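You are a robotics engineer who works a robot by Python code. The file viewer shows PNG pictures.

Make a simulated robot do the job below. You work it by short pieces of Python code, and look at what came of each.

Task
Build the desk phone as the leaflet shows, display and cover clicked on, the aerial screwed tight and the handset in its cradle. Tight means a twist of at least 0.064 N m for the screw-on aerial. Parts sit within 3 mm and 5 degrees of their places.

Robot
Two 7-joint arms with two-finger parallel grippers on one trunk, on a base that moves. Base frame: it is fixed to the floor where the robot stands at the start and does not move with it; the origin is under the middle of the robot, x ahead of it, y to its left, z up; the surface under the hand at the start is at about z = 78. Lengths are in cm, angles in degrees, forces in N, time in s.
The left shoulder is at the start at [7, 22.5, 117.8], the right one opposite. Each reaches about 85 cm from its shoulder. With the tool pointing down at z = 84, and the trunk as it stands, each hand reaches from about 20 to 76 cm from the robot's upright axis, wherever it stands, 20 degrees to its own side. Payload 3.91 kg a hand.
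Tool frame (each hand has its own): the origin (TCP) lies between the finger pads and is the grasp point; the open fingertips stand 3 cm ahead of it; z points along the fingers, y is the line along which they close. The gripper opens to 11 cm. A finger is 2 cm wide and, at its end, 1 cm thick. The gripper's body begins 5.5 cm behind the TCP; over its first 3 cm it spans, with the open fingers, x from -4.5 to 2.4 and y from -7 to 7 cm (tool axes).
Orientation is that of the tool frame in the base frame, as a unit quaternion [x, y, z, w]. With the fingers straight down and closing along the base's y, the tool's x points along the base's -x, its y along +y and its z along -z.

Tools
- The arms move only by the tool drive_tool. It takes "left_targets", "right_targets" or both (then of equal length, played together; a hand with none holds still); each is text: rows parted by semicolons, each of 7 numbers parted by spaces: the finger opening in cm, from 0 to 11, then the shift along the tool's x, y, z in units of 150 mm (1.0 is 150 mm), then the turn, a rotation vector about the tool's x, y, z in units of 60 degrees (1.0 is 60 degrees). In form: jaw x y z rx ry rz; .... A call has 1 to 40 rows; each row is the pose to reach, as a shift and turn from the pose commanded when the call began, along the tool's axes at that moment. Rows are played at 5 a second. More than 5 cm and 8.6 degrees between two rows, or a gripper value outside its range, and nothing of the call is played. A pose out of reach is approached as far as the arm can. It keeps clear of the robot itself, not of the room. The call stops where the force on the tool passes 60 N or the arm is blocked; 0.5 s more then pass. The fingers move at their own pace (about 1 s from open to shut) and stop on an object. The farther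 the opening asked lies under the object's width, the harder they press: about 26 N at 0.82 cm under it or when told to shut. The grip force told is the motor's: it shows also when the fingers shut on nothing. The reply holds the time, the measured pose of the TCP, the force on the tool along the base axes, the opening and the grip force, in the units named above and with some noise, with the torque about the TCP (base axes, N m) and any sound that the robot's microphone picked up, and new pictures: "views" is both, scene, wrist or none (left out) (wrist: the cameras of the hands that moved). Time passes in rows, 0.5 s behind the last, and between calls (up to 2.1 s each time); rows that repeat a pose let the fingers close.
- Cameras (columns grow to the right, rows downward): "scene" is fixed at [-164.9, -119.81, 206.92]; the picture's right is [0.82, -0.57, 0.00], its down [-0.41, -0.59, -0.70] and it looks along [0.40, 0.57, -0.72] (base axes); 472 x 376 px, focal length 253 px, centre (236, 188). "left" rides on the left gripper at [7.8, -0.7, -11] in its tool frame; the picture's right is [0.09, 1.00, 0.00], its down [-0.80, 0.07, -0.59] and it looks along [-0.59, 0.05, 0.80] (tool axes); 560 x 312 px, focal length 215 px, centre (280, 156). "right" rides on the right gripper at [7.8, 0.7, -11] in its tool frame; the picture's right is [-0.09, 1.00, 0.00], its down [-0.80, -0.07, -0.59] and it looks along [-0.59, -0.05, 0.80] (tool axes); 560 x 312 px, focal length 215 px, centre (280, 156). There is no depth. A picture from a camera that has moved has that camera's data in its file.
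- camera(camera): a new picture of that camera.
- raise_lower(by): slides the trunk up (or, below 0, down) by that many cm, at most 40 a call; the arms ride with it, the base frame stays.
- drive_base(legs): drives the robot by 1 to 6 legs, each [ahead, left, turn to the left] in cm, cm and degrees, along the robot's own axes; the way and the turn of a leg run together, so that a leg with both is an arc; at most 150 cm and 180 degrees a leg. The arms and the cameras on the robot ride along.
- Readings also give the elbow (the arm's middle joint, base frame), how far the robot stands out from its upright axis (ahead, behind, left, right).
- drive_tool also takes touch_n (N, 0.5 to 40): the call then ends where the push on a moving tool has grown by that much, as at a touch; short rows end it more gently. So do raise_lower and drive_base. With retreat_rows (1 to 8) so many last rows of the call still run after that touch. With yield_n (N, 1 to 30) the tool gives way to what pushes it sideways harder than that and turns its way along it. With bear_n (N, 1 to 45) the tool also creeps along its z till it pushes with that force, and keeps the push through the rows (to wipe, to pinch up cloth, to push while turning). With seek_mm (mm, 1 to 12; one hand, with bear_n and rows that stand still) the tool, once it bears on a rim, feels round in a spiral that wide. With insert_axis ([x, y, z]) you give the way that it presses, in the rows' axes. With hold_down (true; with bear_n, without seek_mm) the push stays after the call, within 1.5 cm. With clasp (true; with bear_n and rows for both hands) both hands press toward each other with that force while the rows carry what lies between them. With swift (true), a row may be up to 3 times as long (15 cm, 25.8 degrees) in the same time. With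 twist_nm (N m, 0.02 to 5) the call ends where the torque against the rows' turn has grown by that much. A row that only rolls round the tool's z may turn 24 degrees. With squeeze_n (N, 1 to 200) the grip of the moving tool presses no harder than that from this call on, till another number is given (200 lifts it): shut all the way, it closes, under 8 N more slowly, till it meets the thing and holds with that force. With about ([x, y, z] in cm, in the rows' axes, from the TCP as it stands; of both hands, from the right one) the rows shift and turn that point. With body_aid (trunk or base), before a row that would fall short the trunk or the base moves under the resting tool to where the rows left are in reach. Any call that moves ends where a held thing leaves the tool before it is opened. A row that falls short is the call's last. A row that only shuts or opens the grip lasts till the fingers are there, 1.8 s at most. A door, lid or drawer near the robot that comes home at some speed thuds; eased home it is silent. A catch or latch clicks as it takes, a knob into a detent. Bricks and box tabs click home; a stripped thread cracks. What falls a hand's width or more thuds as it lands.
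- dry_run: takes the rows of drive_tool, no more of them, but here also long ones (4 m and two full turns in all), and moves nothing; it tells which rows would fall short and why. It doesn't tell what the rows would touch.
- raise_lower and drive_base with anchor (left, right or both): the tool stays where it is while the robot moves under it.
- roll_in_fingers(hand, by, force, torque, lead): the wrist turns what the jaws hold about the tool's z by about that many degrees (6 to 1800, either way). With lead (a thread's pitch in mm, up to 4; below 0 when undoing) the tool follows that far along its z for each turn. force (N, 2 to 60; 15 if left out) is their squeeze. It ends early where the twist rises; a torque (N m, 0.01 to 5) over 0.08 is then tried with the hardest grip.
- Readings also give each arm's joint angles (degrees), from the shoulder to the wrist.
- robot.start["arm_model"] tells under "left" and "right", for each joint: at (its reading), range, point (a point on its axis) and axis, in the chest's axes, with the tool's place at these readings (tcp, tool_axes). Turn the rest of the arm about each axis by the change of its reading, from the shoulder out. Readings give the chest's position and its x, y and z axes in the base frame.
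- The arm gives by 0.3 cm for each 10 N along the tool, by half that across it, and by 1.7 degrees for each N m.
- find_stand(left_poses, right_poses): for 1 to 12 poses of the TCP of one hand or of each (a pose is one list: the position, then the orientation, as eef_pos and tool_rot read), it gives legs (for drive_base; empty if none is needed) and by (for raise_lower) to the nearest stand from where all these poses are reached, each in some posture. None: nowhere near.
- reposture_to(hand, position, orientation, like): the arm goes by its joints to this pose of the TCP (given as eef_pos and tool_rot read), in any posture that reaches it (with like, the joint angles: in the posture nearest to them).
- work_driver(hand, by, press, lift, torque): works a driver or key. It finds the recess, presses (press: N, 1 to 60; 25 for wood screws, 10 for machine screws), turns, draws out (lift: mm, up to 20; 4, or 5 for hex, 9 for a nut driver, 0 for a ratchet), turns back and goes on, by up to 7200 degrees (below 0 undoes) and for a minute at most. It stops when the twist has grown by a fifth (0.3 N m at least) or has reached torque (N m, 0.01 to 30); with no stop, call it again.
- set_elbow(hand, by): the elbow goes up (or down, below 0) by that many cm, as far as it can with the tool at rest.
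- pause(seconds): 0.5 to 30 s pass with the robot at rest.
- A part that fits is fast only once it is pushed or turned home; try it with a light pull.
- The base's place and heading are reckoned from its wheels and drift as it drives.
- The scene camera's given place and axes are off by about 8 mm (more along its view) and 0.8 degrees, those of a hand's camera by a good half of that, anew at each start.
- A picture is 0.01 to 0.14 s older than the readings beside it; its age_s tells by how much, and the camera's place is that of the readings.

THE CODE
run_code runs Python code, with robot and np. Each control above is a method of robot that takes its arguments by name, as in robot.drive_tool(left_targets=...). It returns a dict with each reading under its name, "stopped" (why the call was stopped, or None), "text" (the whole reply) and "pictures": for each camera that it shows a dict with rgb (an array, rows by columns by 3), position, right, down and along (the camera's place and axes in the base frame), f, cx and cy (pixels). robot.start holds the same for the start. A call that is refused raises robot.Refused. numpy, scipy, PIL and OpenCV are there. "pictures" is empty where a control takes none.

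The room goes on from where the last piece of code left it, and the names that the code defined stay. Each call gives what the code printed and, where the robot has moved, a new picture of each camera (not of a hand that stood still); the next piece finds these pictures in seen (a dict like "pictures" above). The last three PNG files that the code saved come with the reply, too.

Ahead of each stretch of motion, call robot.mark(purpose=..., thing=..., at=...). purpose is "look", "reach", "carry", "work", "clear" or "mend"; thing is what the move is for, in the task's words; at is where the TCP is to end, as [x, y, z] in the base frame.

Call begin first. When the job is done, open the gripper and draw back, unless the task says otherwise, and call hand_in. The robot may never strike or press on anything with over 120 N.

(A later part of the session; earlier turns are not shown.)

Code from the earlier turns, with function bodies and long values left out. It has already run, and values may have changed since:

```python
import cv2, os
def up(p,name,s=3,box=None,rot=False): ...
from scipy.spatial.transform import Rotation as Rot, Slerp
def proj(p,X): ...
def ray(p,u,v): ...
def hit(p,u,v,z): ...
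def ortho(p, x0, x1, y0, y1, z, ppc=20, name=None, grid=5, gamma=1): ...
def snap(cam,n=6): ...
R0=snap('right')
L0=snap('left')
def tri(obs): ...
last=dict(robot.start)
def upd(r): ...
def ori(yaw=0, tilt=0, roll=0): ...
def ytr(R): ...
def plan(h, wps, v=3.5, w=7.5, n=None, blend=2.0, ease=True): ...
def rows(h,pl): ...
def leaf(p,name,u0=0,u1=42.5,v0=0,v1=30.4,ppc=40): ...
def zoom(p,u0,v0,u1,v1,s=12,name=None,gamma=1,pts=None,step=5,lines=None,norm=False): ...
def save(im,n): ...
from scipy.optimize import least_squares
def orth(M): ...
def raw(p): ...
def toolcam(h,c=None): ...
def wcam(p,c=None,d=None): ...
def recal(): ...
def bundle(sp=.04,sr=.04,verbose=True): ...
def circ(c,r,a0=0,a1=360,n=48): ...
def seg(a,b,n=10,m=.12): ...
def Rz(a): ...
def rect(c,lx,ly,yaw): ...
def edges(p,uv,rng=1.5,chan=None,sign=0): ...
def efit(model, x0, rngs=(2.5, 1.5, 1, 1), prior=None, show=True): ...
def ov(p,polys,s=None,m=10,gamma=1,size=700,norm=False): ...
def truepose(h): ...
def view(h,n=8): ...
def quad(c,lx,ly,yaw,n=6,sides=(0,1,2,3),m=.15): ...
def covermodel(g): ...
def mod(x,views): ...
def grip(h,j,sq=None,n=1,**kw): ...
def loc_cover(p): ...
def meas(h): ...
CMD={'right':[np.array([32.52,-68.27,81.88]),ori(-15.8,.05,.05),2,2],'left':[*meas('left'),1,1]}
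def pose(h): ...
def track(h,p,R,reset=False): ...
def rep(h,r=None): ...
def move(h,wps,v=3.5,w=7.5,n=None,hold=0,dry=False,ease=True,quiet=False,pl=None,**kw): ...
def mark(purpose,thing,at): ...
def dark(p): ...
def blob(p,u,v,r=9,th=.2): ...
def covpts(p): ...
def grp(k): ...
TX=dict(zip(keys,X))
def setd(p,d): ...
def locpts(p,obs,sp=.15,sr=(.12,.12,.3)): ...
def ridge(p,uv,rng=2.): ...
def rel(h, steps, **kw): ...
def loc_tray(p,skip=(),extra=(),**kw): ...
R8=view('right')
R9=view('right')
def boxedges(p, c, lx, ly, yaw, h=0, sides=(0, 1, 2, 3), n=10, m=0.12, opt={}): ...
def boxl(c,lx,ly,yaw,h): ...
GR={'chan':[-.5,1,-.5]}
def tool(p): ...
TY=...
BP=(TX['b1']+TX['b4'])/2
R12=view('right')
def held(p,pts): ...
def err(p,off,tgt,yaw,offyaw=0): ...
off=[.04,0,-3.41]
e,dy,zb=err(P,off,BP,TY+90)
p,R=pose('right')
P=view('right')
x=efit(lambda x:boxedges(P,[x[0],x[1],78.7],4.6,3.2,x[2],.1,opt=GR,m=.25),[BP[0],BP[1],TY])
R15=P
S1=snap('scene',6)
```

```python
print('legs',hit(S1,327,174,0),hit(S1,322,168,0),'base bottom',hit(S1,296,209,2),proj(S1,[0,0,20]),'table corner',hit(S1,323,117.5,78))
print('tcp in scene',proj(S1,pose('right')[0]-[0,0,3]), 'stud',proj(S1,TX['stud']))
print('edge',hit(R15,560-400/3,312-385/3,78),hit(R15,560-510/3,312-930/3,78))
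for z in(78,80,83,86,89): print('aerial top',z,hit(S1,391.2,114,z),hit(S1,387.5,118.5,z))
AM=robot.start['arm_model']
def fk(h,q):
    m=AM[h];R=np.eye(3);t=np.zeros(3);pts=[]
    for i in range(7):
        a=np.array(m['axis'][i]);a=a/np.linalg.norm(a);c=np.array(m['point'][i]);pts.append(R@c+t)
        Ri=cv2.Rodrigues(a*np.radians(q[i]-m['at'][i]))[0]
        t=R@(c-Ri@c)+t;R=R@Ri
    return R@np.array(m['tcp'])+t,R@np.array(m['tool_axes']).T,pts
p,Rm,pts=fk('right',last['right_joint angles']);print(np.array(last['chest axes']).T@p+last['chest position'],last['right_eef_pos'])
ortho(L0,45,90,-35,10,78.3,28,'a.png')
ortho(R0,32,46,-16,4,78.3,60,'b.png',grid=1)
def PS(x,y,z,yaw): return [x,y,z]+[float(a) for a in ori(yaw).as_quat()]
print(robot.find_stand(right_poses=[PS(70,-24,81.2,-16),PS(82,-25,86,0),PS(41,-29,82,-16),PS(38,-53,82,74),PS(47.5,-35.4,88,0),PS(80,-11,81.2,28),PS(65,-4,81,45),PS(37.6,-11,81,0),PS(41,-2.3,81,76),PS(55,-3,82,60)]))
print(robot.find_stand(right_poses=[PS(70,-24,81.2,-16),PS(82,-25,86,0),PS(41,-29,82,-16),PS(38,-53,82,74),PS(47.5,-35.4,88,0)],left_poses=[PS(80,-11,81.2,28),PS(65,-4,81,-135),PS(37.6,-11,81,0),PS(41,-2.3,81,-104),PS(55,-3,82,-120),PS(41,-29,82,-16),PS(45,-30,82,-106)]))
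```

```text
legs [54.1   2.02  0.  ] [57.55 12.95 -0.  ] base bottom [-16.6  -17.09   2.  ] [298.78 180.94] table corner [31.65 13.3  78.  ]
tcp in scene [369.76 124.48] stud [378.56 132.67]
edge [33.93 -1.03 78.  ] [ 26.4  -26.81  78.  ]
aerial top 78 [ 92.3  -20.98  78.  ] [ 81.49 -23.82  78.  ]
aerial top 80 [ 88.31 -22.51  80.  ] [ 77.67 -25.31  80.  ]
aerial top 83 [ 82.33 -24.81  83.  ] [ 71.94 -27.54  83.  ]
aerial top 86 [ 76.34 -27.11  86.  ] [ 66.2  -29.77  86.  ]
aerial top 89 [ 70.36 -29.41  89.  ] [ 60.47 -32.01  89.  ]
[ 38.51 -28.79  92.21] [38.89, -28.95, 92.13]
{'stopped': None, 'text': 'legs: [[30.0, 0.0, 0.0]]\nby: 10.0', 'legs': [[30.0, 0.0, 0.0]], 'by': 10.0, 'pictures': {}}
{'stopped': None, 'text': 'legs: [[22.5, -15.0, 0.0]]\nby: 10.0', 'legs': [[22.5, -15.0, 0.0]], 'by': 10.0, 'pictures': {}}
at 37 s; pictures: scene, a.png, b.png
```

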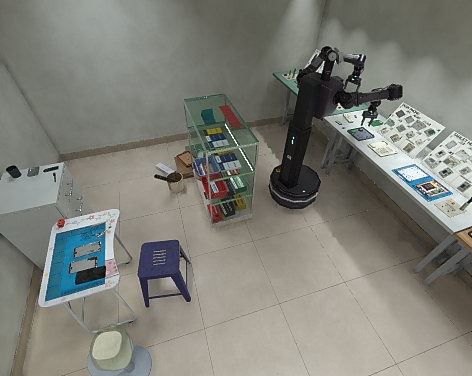

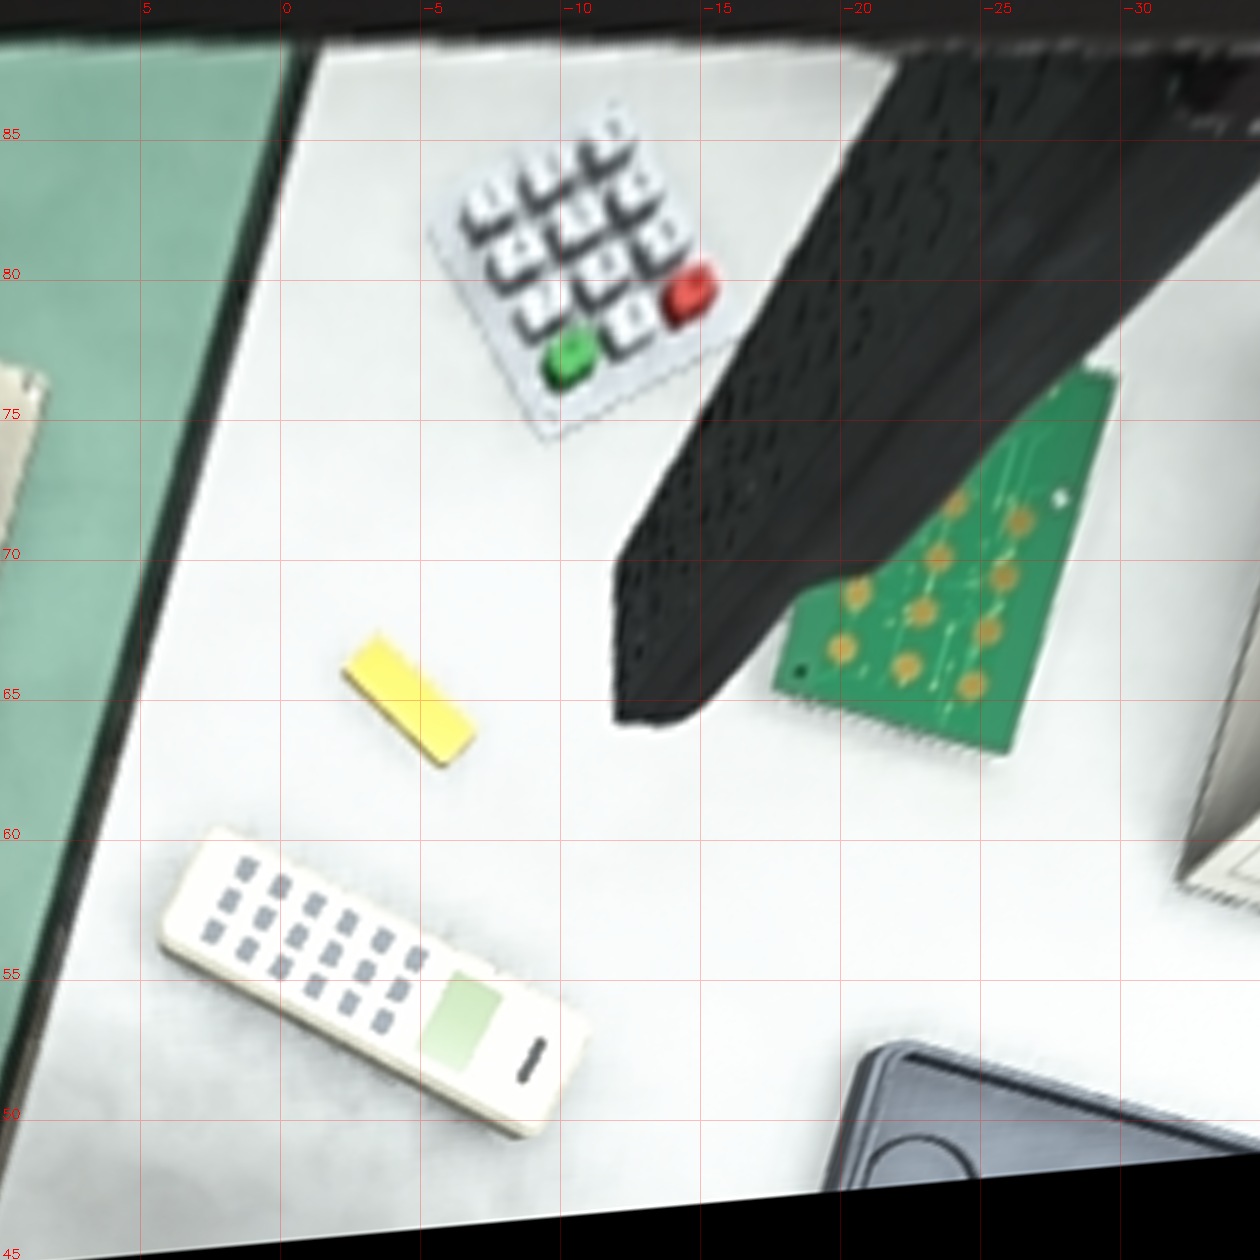

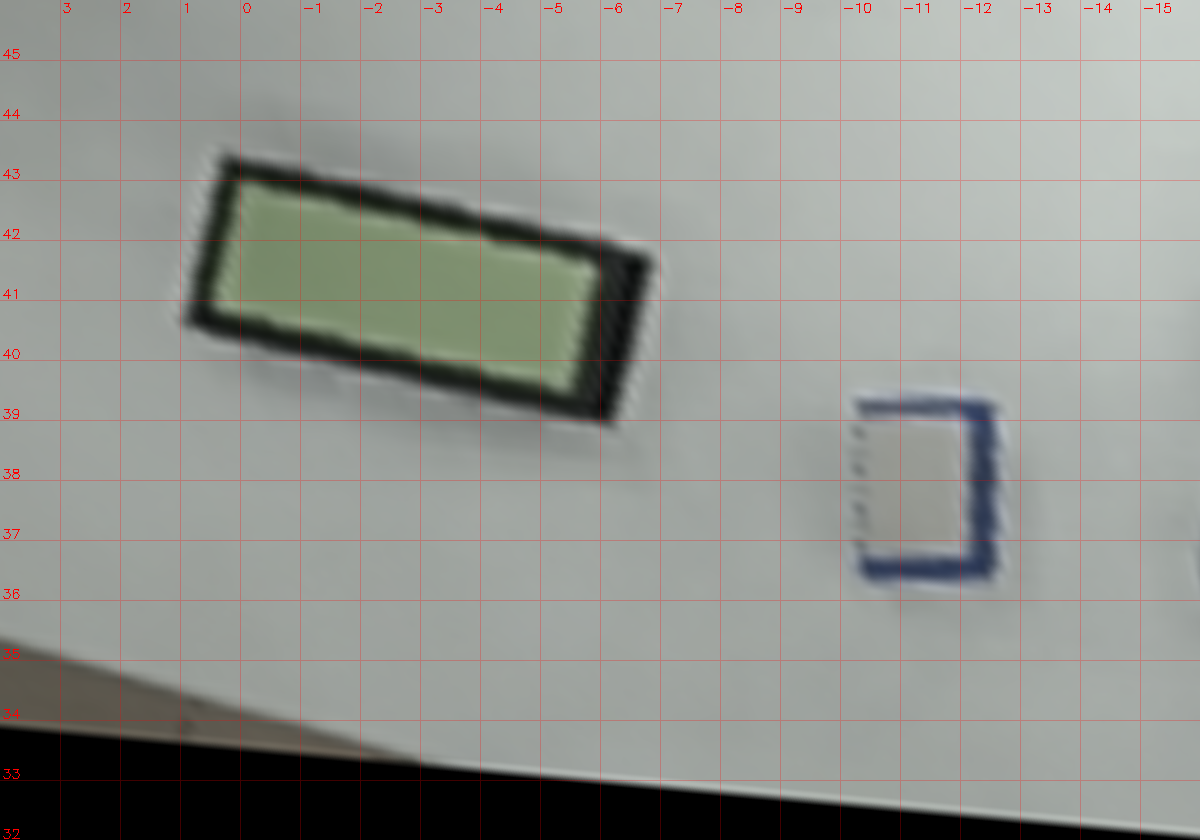

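```python
obsS=[(TX['stud']-[0,0,1],(373.3,134.3)),([47.38,-22.72,79],(360.7,129.6)),([39.47,-20.36,79],(353.2,130.7)),([37.8,-11.4,78.3],(343.4,128)),([41.1,-3.0,78.6],(338.5,122.6)),([64.9,-4.6,78.3],(355.5,116.4)),([34.63,-52.87,79.17],(383.5,150))]
def scam(d):
    q=dict(S1);Rr=Rot.from_rotvec(np.radians(d[3:]));q['position']=S1['position']+d[:3]
    for k in['right','down','along']:q[k]=Rr.apply(S1[k])
    return q
s=least_squares(lambda d:np.r_[np.ravel([(proj(scam(d),a)-b)/.5 for a,b in obsS]),d/.8],np.zeros(6));SC=scam(s.x);print(s.x,s.fun)
print('legs',hit(SC,327,174,0),hit(SC,322,168,0),'col',hit(SC,298,184,20),hit(SC,289,189,20),hit(SC,278,180,20),'chest bottom',[hit(SC,321,119,z) for z in(90,95,100)])
for z in(83,85,87): print('aerial top',z,hit(SC,391.2,114,z))
import time
def fkj(h,q):
    m=AM[h];R=np.eye(3);t=np.zeros(3);pts=[];axs=[]
    for i in range(7):
        a=AX[h][i];c=PT[h][i];pts.append(R@c+t);axs.append(R@a)
        Ri=cv2.Rodrigues(a*np.radians(q[i]-m['at'][i]))[0]
        t=R@(c-Ri@c)+t;R=R@Ri
    p=R@np.array(m['tcp'])+t;axs=np.array(axs);pts=np.array(pts)
    return p,R@np.array(m['tool_axes']).T,np.vstack([np.cross(axs,p-pts).T,axs.T*20]),pts
AX={h:np.array(AM[h]['axis'])/np.linalg.norm(AM[h]['axis'],axis=1)[:,None] for h in AM};PT={h:np.array(AM[h]['point']) for h in AM};RG={h:np.array(AM[h]['range']) for h in AM}
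def ik(h,p,Rm,q0,it=80):
    q=np.array(q0,float);lo,hi=RG[h].T
    for k in range(it):
        pc,Rc,J,_=fkj(h,q);e=np.r_[p-pc,cv2.Rodrigues(Rm@Rc.T)[0].ravel()*20]
        Jp=J.T@np.linalg.inv(J@J.T+1.0*np.eye(6))
        g=(np.exp(-(q-lo)/8)-np.exp(-(hi-q)/8))*(.25 if k<it-10 else 0)
        dq=np.degrees(Jp@e+(np.eye(7)-Jp@J)@g);dq*=min(1,15/max(np.abs(dq).max(),1e-9));q=np.clip(q+dq,lo,hi)
    return q,np.linalg.norm(e),np.minimum(q-lo,hi-q).min()
def chk(st,h,x,y,z,yaw,q0=None,tilt=0):
    Rb=Rz(st[2]);p=Rb.inv().apply(np.array([x-st[0],y-st[1],z-117.8-st[3]]))-[.4,0,0]
    return ik(h,p,(Rb.inv()*ori(yaw,tilt)).as_matrix(),last[h+'_joint angles'] if q0 is None else q0)
jobs=[('right',70,-24,81.2,-16),('right',82,-25,86,0),('right',41,-29,82,-16),('right',42,-29,81.3,74),('right',38,-53,82,74),('right',47.5,-35.4,88,30),('right',80,-11,81.2,28),('right',65,-4,81,45),('right',37.6,-11,81,0),('right',41,-2.3,81,76),('right',55,-3,82,-120),
('left',80,-11,81.2,28),('left',65,-4,81,-135),('left',37.6,-11,81,-180),('left',37.6,-11,81,-90),('left',41,-2.3,81,-14),('left',55,-3,82,-120),('left',41,-29,82,-16),('left',45,-30,82,-106),('left',43,-21,84,-16)]
for st in[(22,-5,0,10),(20,0,0,5),(22,-15,0,10),(20,2,10,10)]:
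    print(st)
    for j in jobs:
        q,e,m=chk(st,*j);print('  ',j,np.round(q),round(e,1),round(m))
```

```text
[ 0.14 -0.01 -0.1   0.49 -0.24 -0.96] [ 0.47  0.5   0.04 -0.6   0.07  0.48  0.64 -0.2   0.44  0.16 -0.31 -0.42
 -1.16  0.04  0.18 -0.01 -0.12  0.61 -0.29 -1.2 ]
legs [59.11  1.14  0.  ] [62.9  12.18  0.  ] col [ 0.28 -2.98 20.  ] [-12.62  -2.76  20.  ] [-12.59  13.98  20.  ] chest bottom [array([15.13, -0.1 , 90.  ]), array([ 7.43, -5.23, 95.  ]), array([ -0.27, -10.35, 100.  ])]
aerial top 83 [ 88.06 -26.65  83.  ]
aerial top 85 [ 83.98 -28.15  85.  ]
aerial top 87 [ 79.89 -29.66  87.  ]
(22, -5, 0, 10)
   ('right', 70, -24, 81.2, -16) [-66. 147.  33.  93. -36.   7. 172.] 16.5 0
   ('right', 82, -25, 86, 0) [-66. 147.  35.  71. -39.  25. 150.] 20.1 0
   ('right', 41, -29, 82, -16) [-66. 145.   9. 137. -20. -34. 172.] 10.3 0
   ('right', 42, -29, 81.3, 74) [-66. 147.   8. 135. -17. -32.  86.] 10.3 0
   ('right', 38, -53, 82, 74) [-12. 110. -62. 117. -14.  -6.  27.] 0.0 27
   ('right', 47.5, -35.4, 88, 30) [-50. 113.   6. 135. -44. -18. 109.] 0.0 9
   ('right', 80, -11, 81.2, 28) [-66. 147.  42.  77. -40.  15. 136.] 31.4 0
   ('right', 65, -4, 81, 45) [-66. 147.  49. 101. -44.  -2. 136.] 29.6 0
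   ('right', 37.6, -11, 81, 0) [-66. 147.  57. 142. -77. -26. 172.] 32.9 0
   ('right', 41, -2.3, 81, 76) [-66. 147.  54. 135. -55. -30. 144.] 34.4 0
   ('right', 55, -3, 82, -120) [-66. 147.  70. 111. -84.  -4. 172.] 53.4 0
   ('left', 80, -11, 81.2, 28) [  70.  -23. -147.   11.  -46.   46.  172.] 4.8 0
   ('left', 65, -4, 81, -135) [  82.    7. -120.   81.  -58.   -4.   31.] 0.0 26
   ('left', 37.6, -11, 81, -180) [  68.  -12. -120.  105.  -71.  -27.   28.] 0.0 11
   ('left', 37.6, -11, 81, -90) [  68.  -12. -120.  105.  -71.  -27.  118.] 0.0 11
   ('left', 41, -2.3, 81, -14) [  51.   17. -103.  114.  -84.  -44.  172.] 1.1 0
   ('left', 55, -3, 82, -120) [  82.   11. -122.  102.  -59.  -14.   60.] 0.0 25
   ('left', 41, -29, 82, -16) [ 25. -23. -74.  54. -84. -74. 148.] 8.5 0
   ('left', 45, -30, 82, -106) [ 44. -23. -89.  50. -83. -46.  64.] 11.7 0
   ('left', 43, -21, 84, -16) [  56.  -19. -101.   81.  -84.  -31.  172.] 1.4 0
(20, 0, 0, 5)
   ('right', 70, -24, 81.2, -16) [-66. 147.  30.  92. -38.  14. 168.] 8.4 0
   ('right', 82, -25, 86, 0) [-66. 147.  33.  66. -43.  32. 143.] 15.3 0
   ('right', 41, -29, 82, -16) [-53. 103.   5. 139. -48. -28. 150.] 0.0 5
   ('right', 42, -29, 81.3, 74) [-57. 115.   4. 137. -38. -25.  65.] 0.0 7
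   ('right', 38, -53, 82, 74) [  2. 117. -69. 114. -21.   4.  24.] 0.0 30
   ('right', 47.5, -35.4, 88, 30) [-53.  80.  35. 132. -81. -16.  93.] 0.0 3
   ('right', 80, -11, 81.2, 28) [-66. 147.  42.  74. -43.  21. 129.] 25.3 0
   ('right', 65, -4, 81, 45) [-66. 147.  49. 100. -48.   4. 130.] 21.3 0
   ('right', 37.6, -11, 81, 0) [-66. 147.  53. 144. -70. -26. 172.] 23.4 0
   ('right', 41, -2.3, 81, 76) [-66. 147.  54. 136. -55. -23. 136.] 24.0 0
   ('right', 55, -3, 82, -120) [-66. 147.  71. 111. -84.  -2. 172.] 48.7 0
   ('left', 80, -11, 81.2, 28) [  75.  -23. -147.   11.  -37.   53.  172.] 9.0 0
   ('left', 65, -4, 81, -135) [  88.   -2. -120.   76.  -61.    5.   35.] 0.0 21
   ('left', 37.6, -11, 81, -180) [  76.  -19. -114.  102.  -74.  -17.   31.] 0.0 4
   ('left', 37.6, -11, 81, -90) [  76.  -19. -114.  102.  -74.  -17.  121.] 0.0 4
   ('left', 41, -2.3, 81, -14) [  62.    5. -102.  113.  -84.  -32.  172.] 4.7 0
   ('left', 55, -3, 82, -120) [  92.    1. -120.   99.  -60.   -3.   67.] 0.0 24
   ('left', 41, -29, 82, -16) [ 49. -23. -89.  50. -84. -43. 164.] 19.2 0
   ('left', 45, -30, 82, -106) [ 60. -23. -97.  47. -84. -24.  73.] 21.7 0
   ('left', 43, -21, 84, -16) [ 66. -23. -98.  73. -84. -21. 172.] 4.1 0
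(22, -15, 0, 10)
   ('right', 70, -24, 81.2, -16) [-66. 147.  48.  95. -48.   1. 172.] 24.5 0
   ('right', 82, -25, 86, 0) [-66. 147.  43.  74. -44.  20. 158.] 26.2 0
   ('right', 41, -29, 82, -16) [-66. 147.  48. 139. -69. -29. 172.] 27.3 0
   ('right', 42, -29, 81.3, 74) [-66. 147.  31. 137. -38. -34. 112.] 19.2 0
   ('right', 38, -53, 82, 74) [-22. 106. -49. 129. -19. -22.  34.] 0.0 15
   ('right', 47.5, -35.4, 88, 30) [-66. 146.  23. 137. -37. -19. 141.] 0.7 0
   ('right', 80, -11, 81.2, 28) [-66. 147.  48.  78. -42.  12. 144.] 38.9 0
   ('right', 65, -4, 81, 45) [-66. 147.  54.  99. -47.  -3. 145.] 38.5 0
   ('right', 37.6, -11, 81, 0) [-66. 147.  65. 138. -80. -19. 172.] 38.5 0
   ('right', 41, -2.3, 81, 76) [-66. 147.  61. 131. -58. -27. 155.] 42.9 0
   ('right', 55, -3, 82, -120) [-66. 147.  74. 109. -84.  -5. 172.] 58.2 0
   ('left', 80, -11, 81.2, 28) [  71.   -7. -103.   26.  -69.    1.  153.] 0.0 15
   ('left', 65, -4, 81, -135) [  82.   24. -120.   92.  -57.   -8.   22.] 0.0 27
   ('left', 37.6, -11, 81, -180) [  71.    5. -127.  121.  -65.  -35.   24.] 0.0 19
   ('left', 37.6, -11, 81, -90) [  71.    5. -127.  121.  -65.  -35.  114.] 0.0 19
   ('left', 41, -2.3, 81, -14) [  57.   40. -111.  127.  -69.  -45.  159.] 0.0 13
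   ('left', 55, -3, 82, -120) [  81.   32. -121.  112.  -59.  -20.   46.] 0.0 25
   ('left', 41, -29, 82, -16) [  51.  -15. -101.   84.  -84.  -37.  172.] 1.4 0
   ('left', 45, -30, 82, -106) [  66.  -19. -111.   82.  -74.  -20.   86.] 0.0 4
   ('left', 43, -21, 84, -16) [  58.   -1. -102.  103.  -84.  -34.  172.] 2.8 0
(20, 2, 10, 10)
   ('right', 70, -24, 81.2, -16) [-66. 146.  13.  94. -23.  11. 172.] 7.9 0
   ('right', 82, -25, 86, 0) [-66. 147.  18.  71. -28.  30. 151.] 10.9 0
   ('right', 41, -29, 82, -16) [-58.  31.  28. 129. -73. -48. 104.] 0.0 8
   ('right', 42, -29, 81.3, 74) [-29.  99. -39. 131. -25. -29.  47.] 0.0 13
   ('right', 38, -53, 82, 74) [ -5. 111. -84. 104.  -0.   7.  28.] 0.0 36
   ('right', 47.5, -35.4, 88, 30) [-62.  53.  43. 126. -81. -27.  74.] 0.0 3
   ('right', 80, -11, 81.2, 28) [-66. 147.  29.  75. -32.  20. 134.] 20.7 0
   ('right', 65, -4, 81, 45) [-66. 147.  36. 102. -37.   0. 132.] 17.8 0
   ('right', 37.6, -11, 81, 0) [-66. 147.  45. 144. -72. -35. 172.] 29.7 0
   ('right', 41, -2.3, 81, 76) [-66. 147.  41. 136. -46. -33. 134.] 24.9 0
   ('right', 55, -3, 82, -120) [-66. 147.  38. 118. -40. -12. -52.] 17.0 0
   ('left', 80, -11, 81.2, 28) [  69.  -23. -147.   14.  -19.   44.  172.] 17.0 0
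   ('left', 65, -4, 81, -135) [  69.  -19. -106.   45.  -70.   -8.   10.] 0.0 4
   ('left', 37.6, -11, 81, -180) [  55.  -23. -111.   83.  -80.  -31.    9.] 0.1 0
   ('left', 37.6, -11, 81, -90) [  55.  -23. -111.   83.  -80.  -31.   99.] 0.1 0
   ('left', 41, -2.3, 81, -14) [  59.   -6. -109.   97.  -79.  -32.  171.] 0.0 1
   ('left', 55, -3, 82, -120) [  76.  -11. -114.   79.  -67.  -10.   50.] 0.0 12
   ('left', 41, -29, 82, -16) [  8. -23. -78.  51. -11. -89.  65.] 18.6 0
   ('left', 45, -30, 82, -106) [ 17. -23. -69.  41. -42. -86.   0.] 25.7 0
   ('left', 43, -21, 84, -16) [ 45. -23. -95.  54. -84. -42. 156.] 15.4 0
at 37 s; pictures: none, as the robot has not moved
```

```python
jobs=[(65,-4.6,81,45),(42.4,-29.7,81.2,74),(37.8,-11.4,81,0),(38.4,-28.5,81.2,74),(70,-24,81.2,-16),(41,-29,82,-16),(41,-3,81,-14),(80,-11.5,81.2,28),(38,-53,82,74),(38,-53,82,-16),(81,-29,85,30),(47.5,-35.4,88,30),(55,-3,82,60),(43,-21,84,164)]
t0=time.time();res=[]
def ev(st,show=False):
    sc=[]
    for j in jobs:
        q,e,m=chk(st,'right',*j,q0=[-20,110,-20,100,-45,10,80]);sc.append(m if e<.3 else -e)
        if show: print('  ',j,np.round(q),round(e,1),round(m))
    return sc
for hd in(25,40,55):
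  for sx in(20,24):
    for sy in(-22,-14,-6):
      for dz in(0,6):
        b=np.array([sx,sy,0])-Rz(hd).apply([7,-22.4,0]);st=(round(b[0]),round(b[1]),hd,dz);sc=ev(st);res.append((min(sc),st,np.round(sc)))
res.sort(key=lambda a:-a[0])
for a in res[:14]:print(a)
print(time.time()-t0);ev(res[0][1],True)
```

```text
(np.float64(-4.251910440638308), (4, 7, 40, 0), array([23., 17., -2., 15., 30., 14., -4., -2., 11., 13., -4.,  8., 24.,
        8.]))
(np.float64(-4.500618326930711), (2, 1, 55, 0), array([37., 20., -3., 14., 26., 16., -5., 10.,  4.,  4., 18., 14., 22.,
        6.]))
(np.float64(-7.757348727557251), (8, 11, 25, 0), array([ 9., 19., -2., 14., 14., 17., -4., -7., 30., 28., -8., 16., 17.,
        8.]))
(np.float64(-7.781512472936104), (-2, -7, 55, 0), array([19., 15.,  1.,  8., 26., 11., -8., -8., 17.,  9., -3.,  5., 32.,
        7.]))
(np.float64(-9.73999547705418), (2, 1, 55, 6), array([ 35.,  27.,   6.,  22.,  23.,  23.,  -3.,  -8.,  16.,   2., -10.,
        21.,  29.,  14.]))
(np.float64(-10.08199296578727), (2, -7, 55, 6), array([  9.,  17.,   1.,  12.,  20.,  14.,  -5., -10.,  29.,  10.,  -2.,
        16.,  17.,   8.]))
(np.float64(-10.223256325317399), (4, -1, 40, 0), array([ 11.,  11.,  -2.,   5.,  27.,   8., -10.,  -4.,  27.,  23.,   2.,
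         8.,  18.,   2.]))
(np.float64(-10.805081180447436), (2, -7, 55, 0), array([ 27.,  10.,  -2.,   4.,  21.,   6., -11.,   3.,  18.,   5.,  21.,
         6.,  27.,   0.]))
(np.float64(-12.265846138167266), (0, -1, 40, 0), array([  7.,  16.,   3.,  10.,  14.,  13., -10., -12.,  26.,  22., -11.,
        13.,  16.,   8.]))
(np.float64(-12.928640068295152), (-2, 1, 55, 0), array([ 34.,  19.,   2.,  18.,  30.,  15.,  -3.,  -6.,   7.,   7., -13.,
        13.,  30.,  10.]))
(np.float64(-14.113844179245218), (4, -1, 40, 6), array([  0.,  19.,   7.,  13.,   8.,  15.,  -5., -14.,  32.,  25., -10.,
        17.,   6.,   9.]))
(np.float64(-14.449353500733816), (4, 3, 25, 0), array([ -0.,  16.,   4.,   9.,   3.,  13., -12., -14.,  23.,  23., -13.,
        22.,   6.,   8.]))
(np.float64(-14.963255579296476), (4, 7, 40, 6), array([  7.,  28.,   7.,  22.,  20.,  24.,  -2., -13.,  30.,   8., -15.,
        19.,  18.,  15.]))
(np.float64(-15.283771879610068), (-2, -15, 55, 0), array([  8.,   9.,  -5.,   3.,  21.,   7., -15., -12.,  26.,  22.,  -1.,
         7.,  15.,   5.]))
5.6561174392700195
   (65, -4.6, 81, 45) [-43. 115.   5.  98. -47.  12. 109.] 0.0 23
   (42.4, -29.7, 81.2, 74) [ -0. 130. -92. 123.   2.   7.  55.] 0.0 17
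   (37.8, -11.4, 81, 0) [ 22. 120. -80. 144. -33. -20. 148.] 2.1 0
   (38.4, -28.5, 81.2, 74) [ -5. 130. -96. 129.   9.   2.  52.] 0.0 15
   (70, -24, 81.2, -16) [-13. 101. -26.  75. -54.  20. 136.] 0.0 30
   (41, -29, 82, -16) [ 10. 133. -97. 127.  -5.   6. 141.] 0.0 14
   (41, -3, 81, -14) [ 39.  97. -73. 142. -63. -22. 172.] 4.3 0
   (80, -11.5, 81.2, 28) [-66. 132.  -5.  59. -16.  45. 133.] 2.1 0
   (38, -53, 82, 74) [  18.  114. -136.   81.   29.   31.   53.] 0.0 11
   (38, -53, 82, -16) [  37.  125. -134.   83.    1.   34.  124.] 0.0 13
   (81, -29, 85, 30) [-66. 119. -15.  40.  -4.  59. 124.] 3.8 0
   (47.5, -35.4, 88, 30) [ 11. 139. -93. 114. -11.  24.  94.] 0.0 8
   (55, -3, 82, 60) [-23. 109. -10. 120. -52.   0. 102.] 0.0 24
   (43, -21, 84, 164) [ 13. 136. -83. 136. -19.   1. -29.] 0.0 8
at 37 s; pictures: none, as the robot has not moved
```

```python
jobs=[(65,-4.6,81,45),(42.4,-29.7,81.2,74),(37.8,-11.4,81,0),(38.4,-28.5,81.2,74),(70,-24,81.2,-16),(41,-29,82,-16),(41,-3,81,76),(80,-11.5,81.2,28),(38,-53,82,74),(38,-53,82,-16),(82,-29,85,30),(47.5,-35.4,88,30),(55,-3,82,60),(43,-21,84,164)]
def ev(st,show=False):
    sc=[]
    for j in jobs:
        best=-99
        for dz in((-4,0) if j[0]>75 else (0,7)):
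            q,e,m=chk((*st,dz),'right',*j,q0=[-20,110,-20,100,-45,10,80]);best=max(best,m if e<.3 else -e)
            if show: print('  ',j,dz,np.round(q),round(e,1),round(m))
        sc.append(best)
    return sc
res=[]
for hd in(35,42,50):
  for bx in(3,6,9):
    for by in(0,5,10):
        sc=ev((bx,by,hd));res.append((round(min(sc),1),(bx,by,hd),np.round(sc).astype(int).tolist()))
res.sort(key=lambda a:-a[0])
for a in res[:14]:print(a)
ev(res[0][1],True)
```

```text
(np.float64(8.2), (6, 10, 42), [34, 32, 8, 27, 37, 29, 9, 15, 19, 12, 10, 22, 27, 17])
(np.float64(7.0), (3, 0, 50), [33, 24, 7, 19, 26, 21, 13, 13, 26, 7, 19, 20, 23, 12])
(np.float64(6.5), (3, 5, 50), [36, 31, 8, 26, 29, 26, 10, 17, 18, 7, 15, 23, 30, 17])
(np.float64(6.0), (6, 5, 42), [28, 25, 6, 20, 35, 22, 11, 13, 30, 10, 15, 20, 20, 12])
(np.float64(5.9), (9, 10, 35), [26, 27, 6, 23, 33, 24, 8, 12, 31, 13, 12, 20, 17, 13])
(np.float64(5.9), (6, 0, 42), [18, 19, 6, 14, 26, 16, 14, 9, 30, 22, 17, 18, 22, 8])
(np.float64(5.8), (9, 10, 42), [34, 30, 6, 26, 31, 27, 6, 26, 18, 9, 26, 22, 22, 15])
(np.float64(4.7), (9, 5, 35), [17, 21, 5, 16, 29, 18, 11, 10, 30, 24, 15, 18, 18, 9])
(np.float64(4.3), (6, 0, 50), [33, 21, 4, 17, 24, 18, 10, 23, 23, 8, 37, 20, 27, 9])
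(np.float64(3.9), (6, 5, 50), [38, 28, 6, 24, 27, 25, 7, 31, 16, 4, 35, 23, 25, 14])
(np.float64(3.8), (6, 5, 35), [14, 24, 7, 19, 29, 20, 14, 4, 32, 25, 5, 20, 22, 12])
(np.float64(3.7), (9, 5, 42), [32, 23, 4, 19, 28, 19, 8, 21, 27, 11, 30, 19, 21, 9])
(np.float64(3.5), (9, 0, 42), [21, 16, 4, 12, 25, 13, 11, 16, 30, 21, 31, 17, 16, 5])
(np.float64(3.4), (6, 10, 50), [44, 35, 9, 32, 30, 26, 7, 34, 10, 3, 28, 26, 24, 20])
   (65, -4.6, 81, 45) 0 [-20. 108. -18. 103. -50.   8. 104.] 0.0 34
   (65, -4.6, 81, 45) 7 [-51. 109.   0.  97. -37.   7. 106.] 0.0 15
   (42.4, -29.7, 81.2, 74) 0 [  -5.  128. -101.  120.   14.    9.   53.] 0.0 19
   (42.4, -29.7, 81.2, 74) 7 [ -7. 114. -99. 112.  15.   3.  55.] 0.0 32
   (37.8, -11.4, 81, 0) 0 [ 14. 127. -91. 144. -15. -19. 137.] 2.9 0
   (37.8, -11.4, 81, 0) 7 [ -1. 110. -83. 136.  -7. -26. 137.] 0.0 8
   (38.4, -28.5, 81.2, 74) 0 [  -9.  127. -105.  125.   21.    4.   50.] 0.0 19
   (38.4, -28.5, 81.2, 74) 7 [  -8.  113. -103.  117.   20.   -2.   52.] 0.0 27
   (70, -24, 81.2, -16) 0 [  6. 106. -55.  79. -45.  24. 138.] 0.0 34
   (70, -24, 81.2, -16) 7 [ -5.  95. -45.  70. -43.  20. 135.] 0.0 37
   (41, -29, 82, -16) 0 [   1.  131. -105.  123.   10.    8.  139.] 0.0 16
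   (41, -29, 82, -16) 7 [   7.  117. -108.  115.    9.    2.  140.] 0.0 29
   (41, -3, 81, 76) 0 [  7. 113. -58. 144. -40. -22.  88.] 2.2 0
   (41, -3, 81, 76) 7 [-13. 100. -48. 135. -33. -29.  82.] 0.0 9
   (80, -11.5, 81.2, 28) -4 [-51. 120.  -3.  65. -41.  38. 111.] 0.0 15
   (80, -11.5, 81.2, 28) 0 [-60. 123.  -6.  64. -26.  40. 122.] 0.0 6
   (38, -53, 82, 74) 0 [  61.  135. -135.   73.  -28.   36.    9.] 0.0 12
   (38, -53, 82, 74) 7 [ -40.   80. -114.   52.   65.   10.   86.] 0.0 19
   (38, -53, 82, -16) 0 [  61.  135. -135.   72.  -29.   36.   98.] 0.0 12
   (38, -53, 82, -16) 7 [  89.  138. -134.   58.  -51.   23.   76.] 0.0 9
   (82, -29, 85, 30) -4 [-56. 115. -26.  42. -11.  61. 115.] 0.0 10
   (82, -29, 85, 30) 0 [-66. 113. -18.  39.  -4.  60. 121.] 1.8 0
   (47.5, -35.4, 88, 30) 0 [  -2.  136. -102.  110.   12.   26.   98.] 0.0 11
   (47.5, -35.4, 88, 30) 7 [   6.  125. -104.  105.    6.   19.   96.] 0.0 22
   (55, -3, 82, 60) 0 [ -1. 112. -38. 125. -47.  -1.  99.] 0.0 19
   (55, -3, 82, 60) 7 [-17. 100. -28. 117. -45.  -9.  94.] 0.0 27
   (43, -21, 84, 164) 0 [ -6. 138. -89. 135.   5.   3. -31.] 0.0 9
   (43, -21, 84, 164) 7 [-17. 122. -81. 127.   9.  -5. -28.] 0.0 17
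at 37 s; pictures: none, as the robot has not moved
```

```python
def resync():
    for h in CMD:
        m,Rm=meas(h);CMD[h]=[m,Rm,1,1]
mark('reach','gold strip',[64.9,-4.6,81.2])
r=upd(robot.drive_base(legs=[[7.4,1.8,44]]));print(r['text'])
r=upd(robot.raise_lower(by=6));resync();rep('right',r)
P=view('right');up(P,'a.png',3,rot=True);R16=P
```

```text
t: 40.2
left_eef_pos: [42.35, 42.54, 106.8]
left_tool_rot: [-0.367, 0.93, 0.0, -0.001]
left_force: [0.3, 0.4, 0.7]
left_ft_torque: [0.0, -0.02, -0.05]
left_opening: 10.98
left_grip_force: 0.0
left_joint angles: [123.0, 8.3, -111.1, 75.9, -83.6, 35.2, 153.4]
left_elbow: [13.0, 44.82, 133.6]
right_eef_pos: [54.23, 9.82, 91.99]
right_tool_rot: [0.727, -0.687, -0.001, 0.0]
right_force: [0.0, -0.6, 0.1]
right_ft_torque: [0.0, 0.02, -0.02]
right_opening: 5.24
right_grip_force: 0.1
right_joint angles: [-38.5, 124.1, 29.0, 125.1, -63.1, 13.0, 97.6]
right_elbow: [52.09, -16.68, 130.78]
trunk travel left (down, up): [-67.4, 26.6]
robot x, y, heading: [6.31, 4.27, 42.9]
stands out: [57.8, 26.5, 32.3, 55.0]
chest position: [6.5, 4.68, 117.88]
chest axes: [[0.7297, 0.6837, -0.0043], [-0.6837, 0.7297, 0.0011], [0.0039, 0.0021, 1.0]]
right t 41.5 pos [54.35  9.84 97.97] ytr [93.2   0.04  0.12] F [-0.9, 0.0, 0.4] T [-0.02, 0.02, -0.01] open 5.24 grip 0.1 stop None
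view right 16 tc [54.37  9.8  98.02] ytr [93.17 -0.01  0.16] tc-read [ 0.04 -0.08  0.1 ] joints [-38.4, 124.1, 28.9, 125.2, -63.0, 13.0, 97.6]
at 41 s; pictures: scene, right, left, a.png
```

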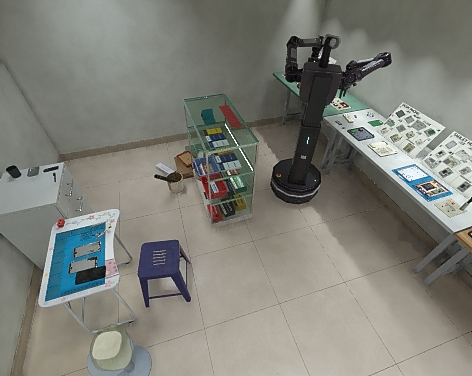

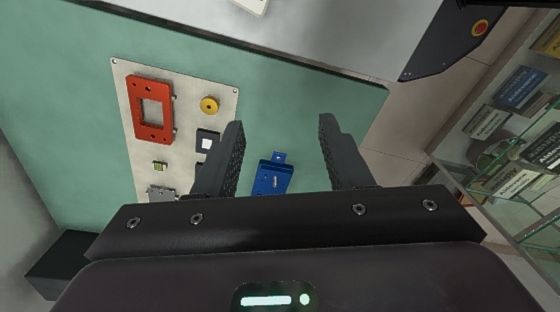

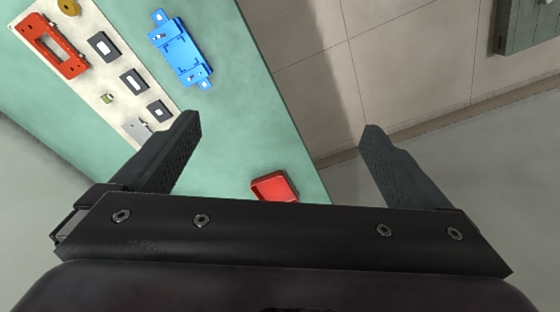

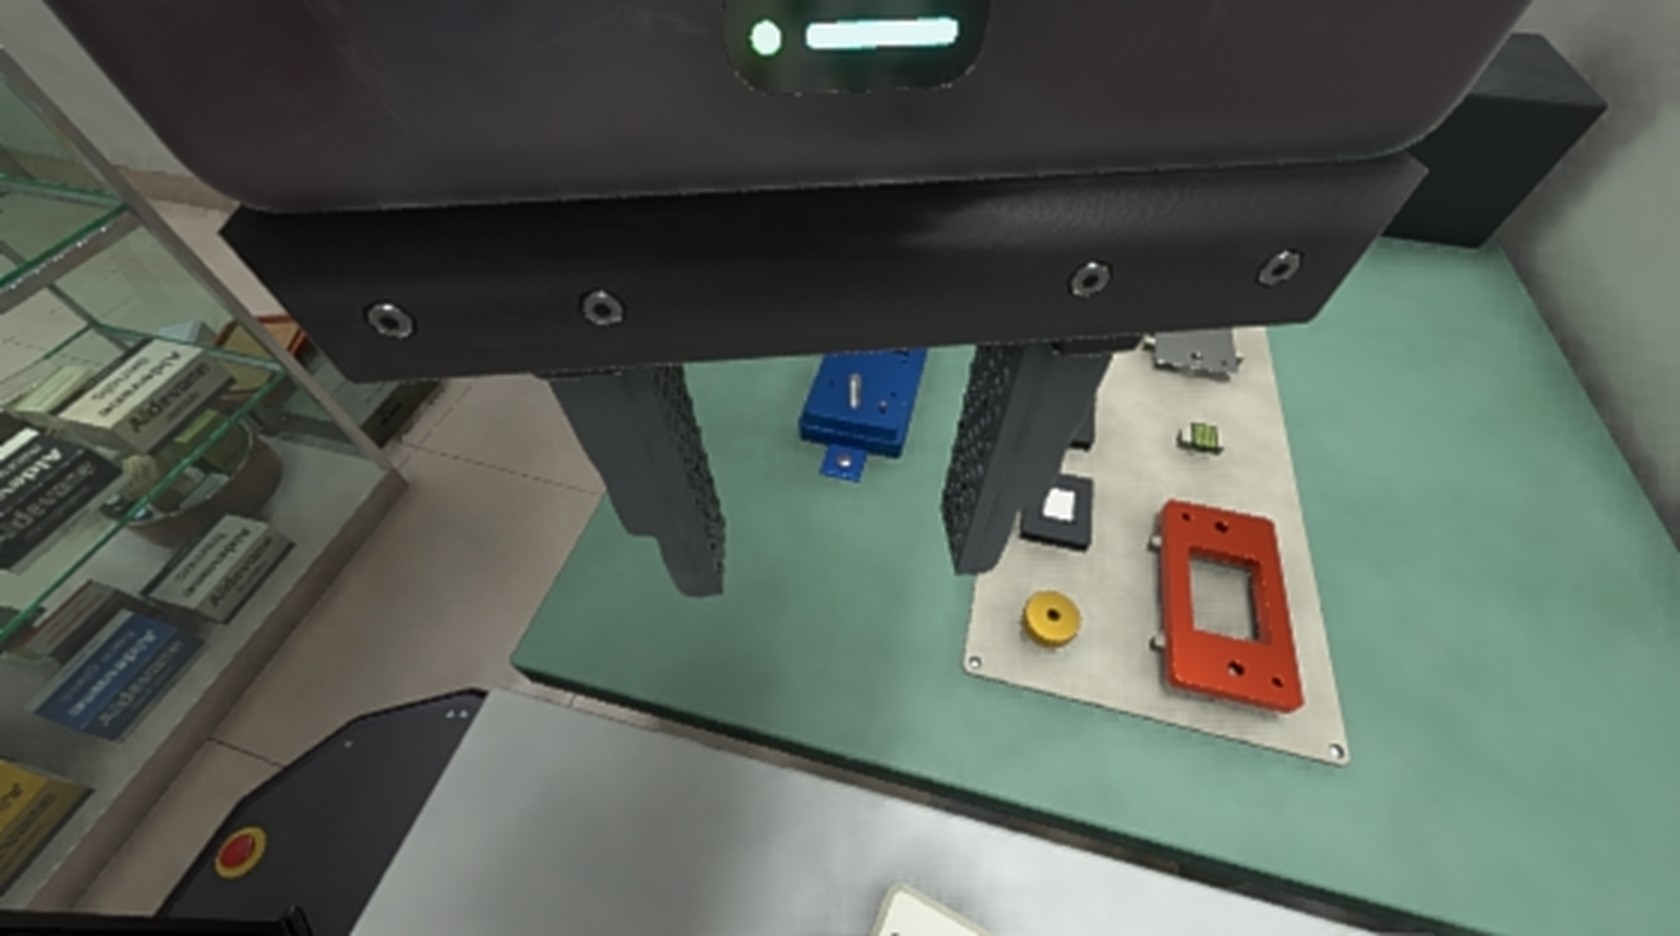

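```python
wp=[([64.7,-4.6,88],ori(45),2.9)]
move('right',wp+[([64.8,-4.5,81],None,None)],dry=True)
r=move('right',wp)
R17=view('right');up(R17,'a.png',3,rot=True)
ortho(R17,50,92,-35,5,78.3,30,'b.png')
```

```text
10 every row is in reach
right t 44.2 pos [64.77 -4.66 88.06] ytr [45.09 -0.03 -0.01] F [-0.3, 0.1, 0.0] T [0.0, 0.01, 0.05] open 2.87 grip 0.0 stop None
view right 17 tc [64.73 -4.7  88.05] ytr [45.16 -0.06 -0.03] tc-read [-0.08 -0.09 -0.02] joints [-31.3, 97.1, 8.6, 104.9, -66.1, -0.1, 105.4]
at 44 s; pictures: scene, right, a.png, b.png
```

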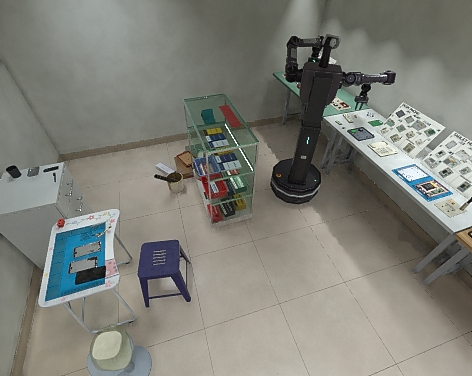

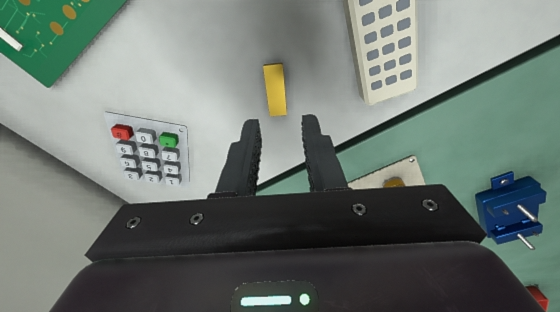

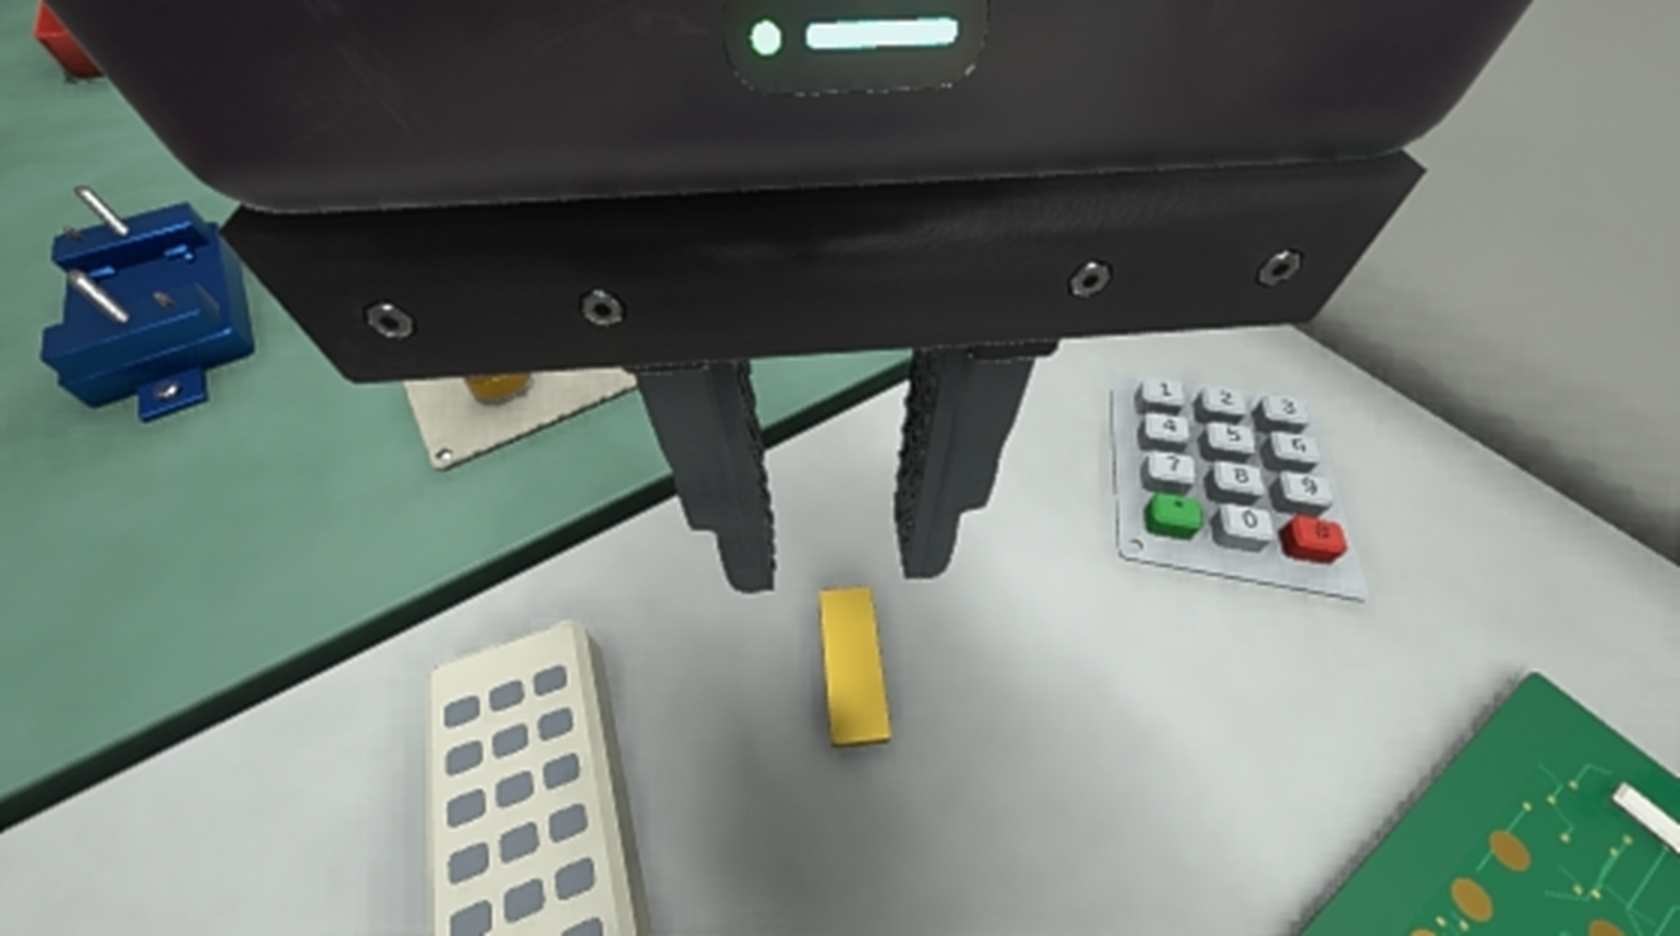

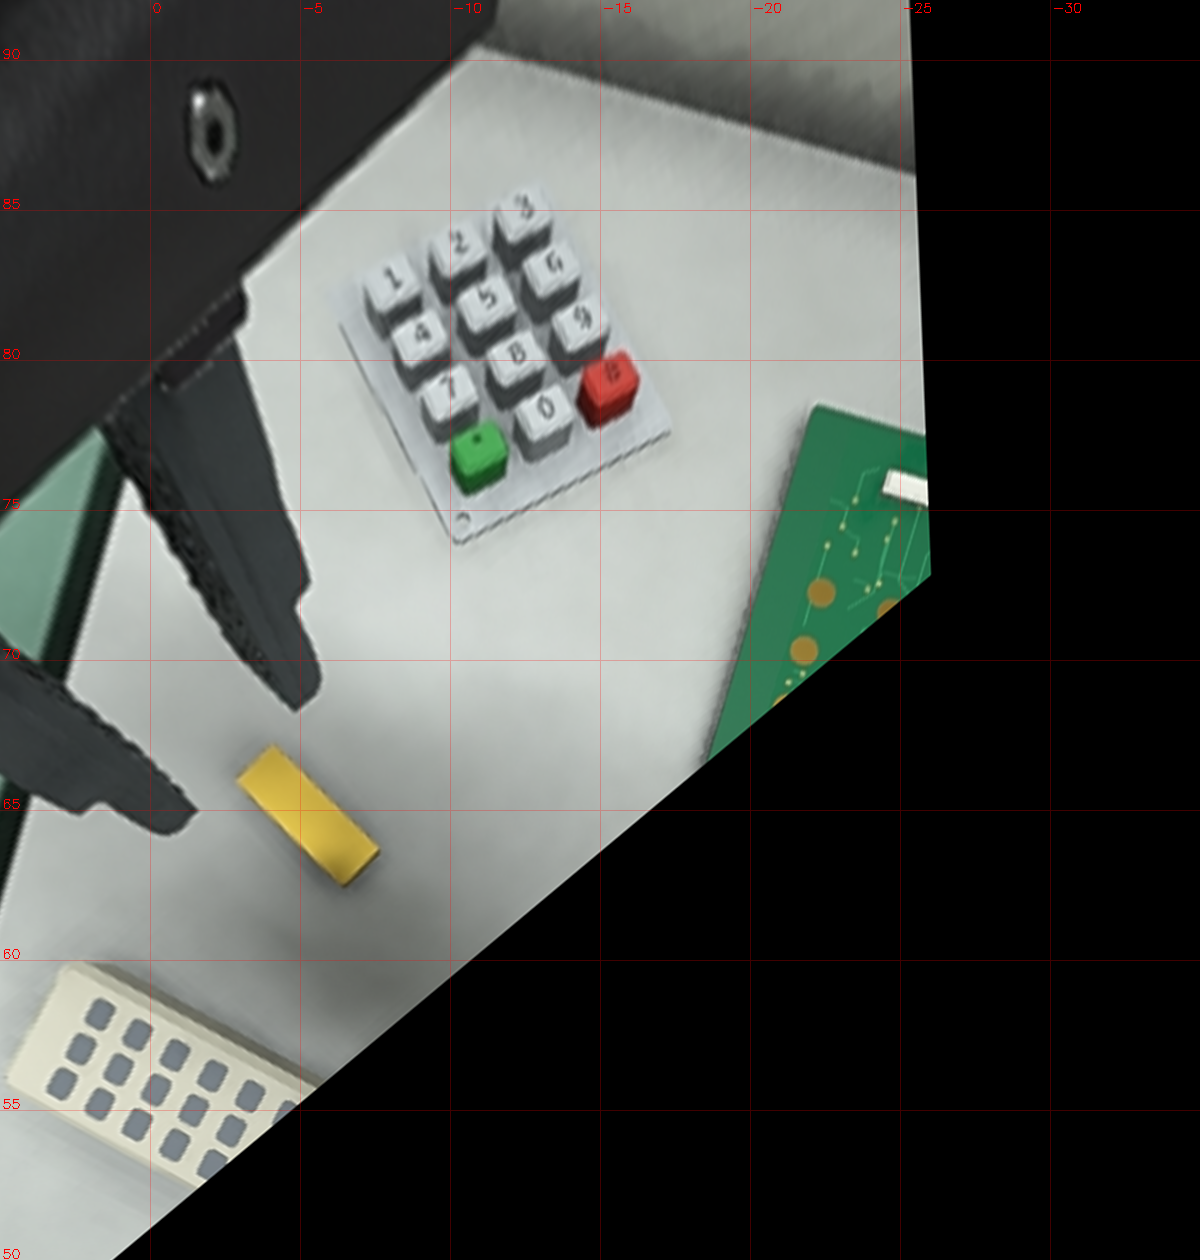

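```python
YE={'chan':[.5,.3,-.8]}
x=efit(lambda x:boxedges(R17,[x[0],x[1],78.35],x[3],x[4],x[2],.35,opt=YE),[64.85,-5.25,45,4.9,1.7])
r=move('right',[([x[0],x[1],82.2],ori(x[2]),2.9)],v=2.2)
R18=view('right')
y=efit(lambda x:boxedges(R18,[x[0],x[1],78.35],x[3],x[4],x[2],.35,opt=YE,sides=(0,2),m=.2)+[(R18,seg(*rect([x[0],x[1],78.35],x[3],x[4],x[2])[i:i+2],12)[sl],YE) for i,sl in((1,slice(0,12)),(3,slice(0,12)))],x)
save(np.vstack([np.hstack([ov(R17,boxl([x[0],x[1],78.35],x[3],x[4],x[2],.35)),ov(R18,boxl([y[0],y[1],78.35],y[3],y[4],y[2],.35))]),np.hstack([zoom(R8,470,185,540,230,10),zoom(R9,455,168,525,213,10)])]),'a.png');GOLD=y
print(pose('right')[0],ytr(pose('right')[1]))
```

```text
fit [64.835, -5.255, 45.392, 4.942, 1.781] rms 0.07 n 40
right t 45.4 pos [64.65 -5.24 82.18] ytr [45.1   0.03  0.01] F [-0.1, -0.3, 0.6] T [0.01, -0.04, -0.02] open 2.87 grip 0.1 stop None
view right 18 tc [64.61 -5.22 82.24] ytr [45.18  0.06  0.01] tc-read [-0.07  0.04  0.11] joints [-50.9, 104.6, 12.1, 100.9, -49.2, 1.9, 107.8]
fit [64.842, -5.023, 45.331, 4.95, 1.804] rms 0.18 n 44
[64.77 -5.25 82.19] [45.3   0.01  0.  ]
at 45 s; pictures: scene, right, a.png
```

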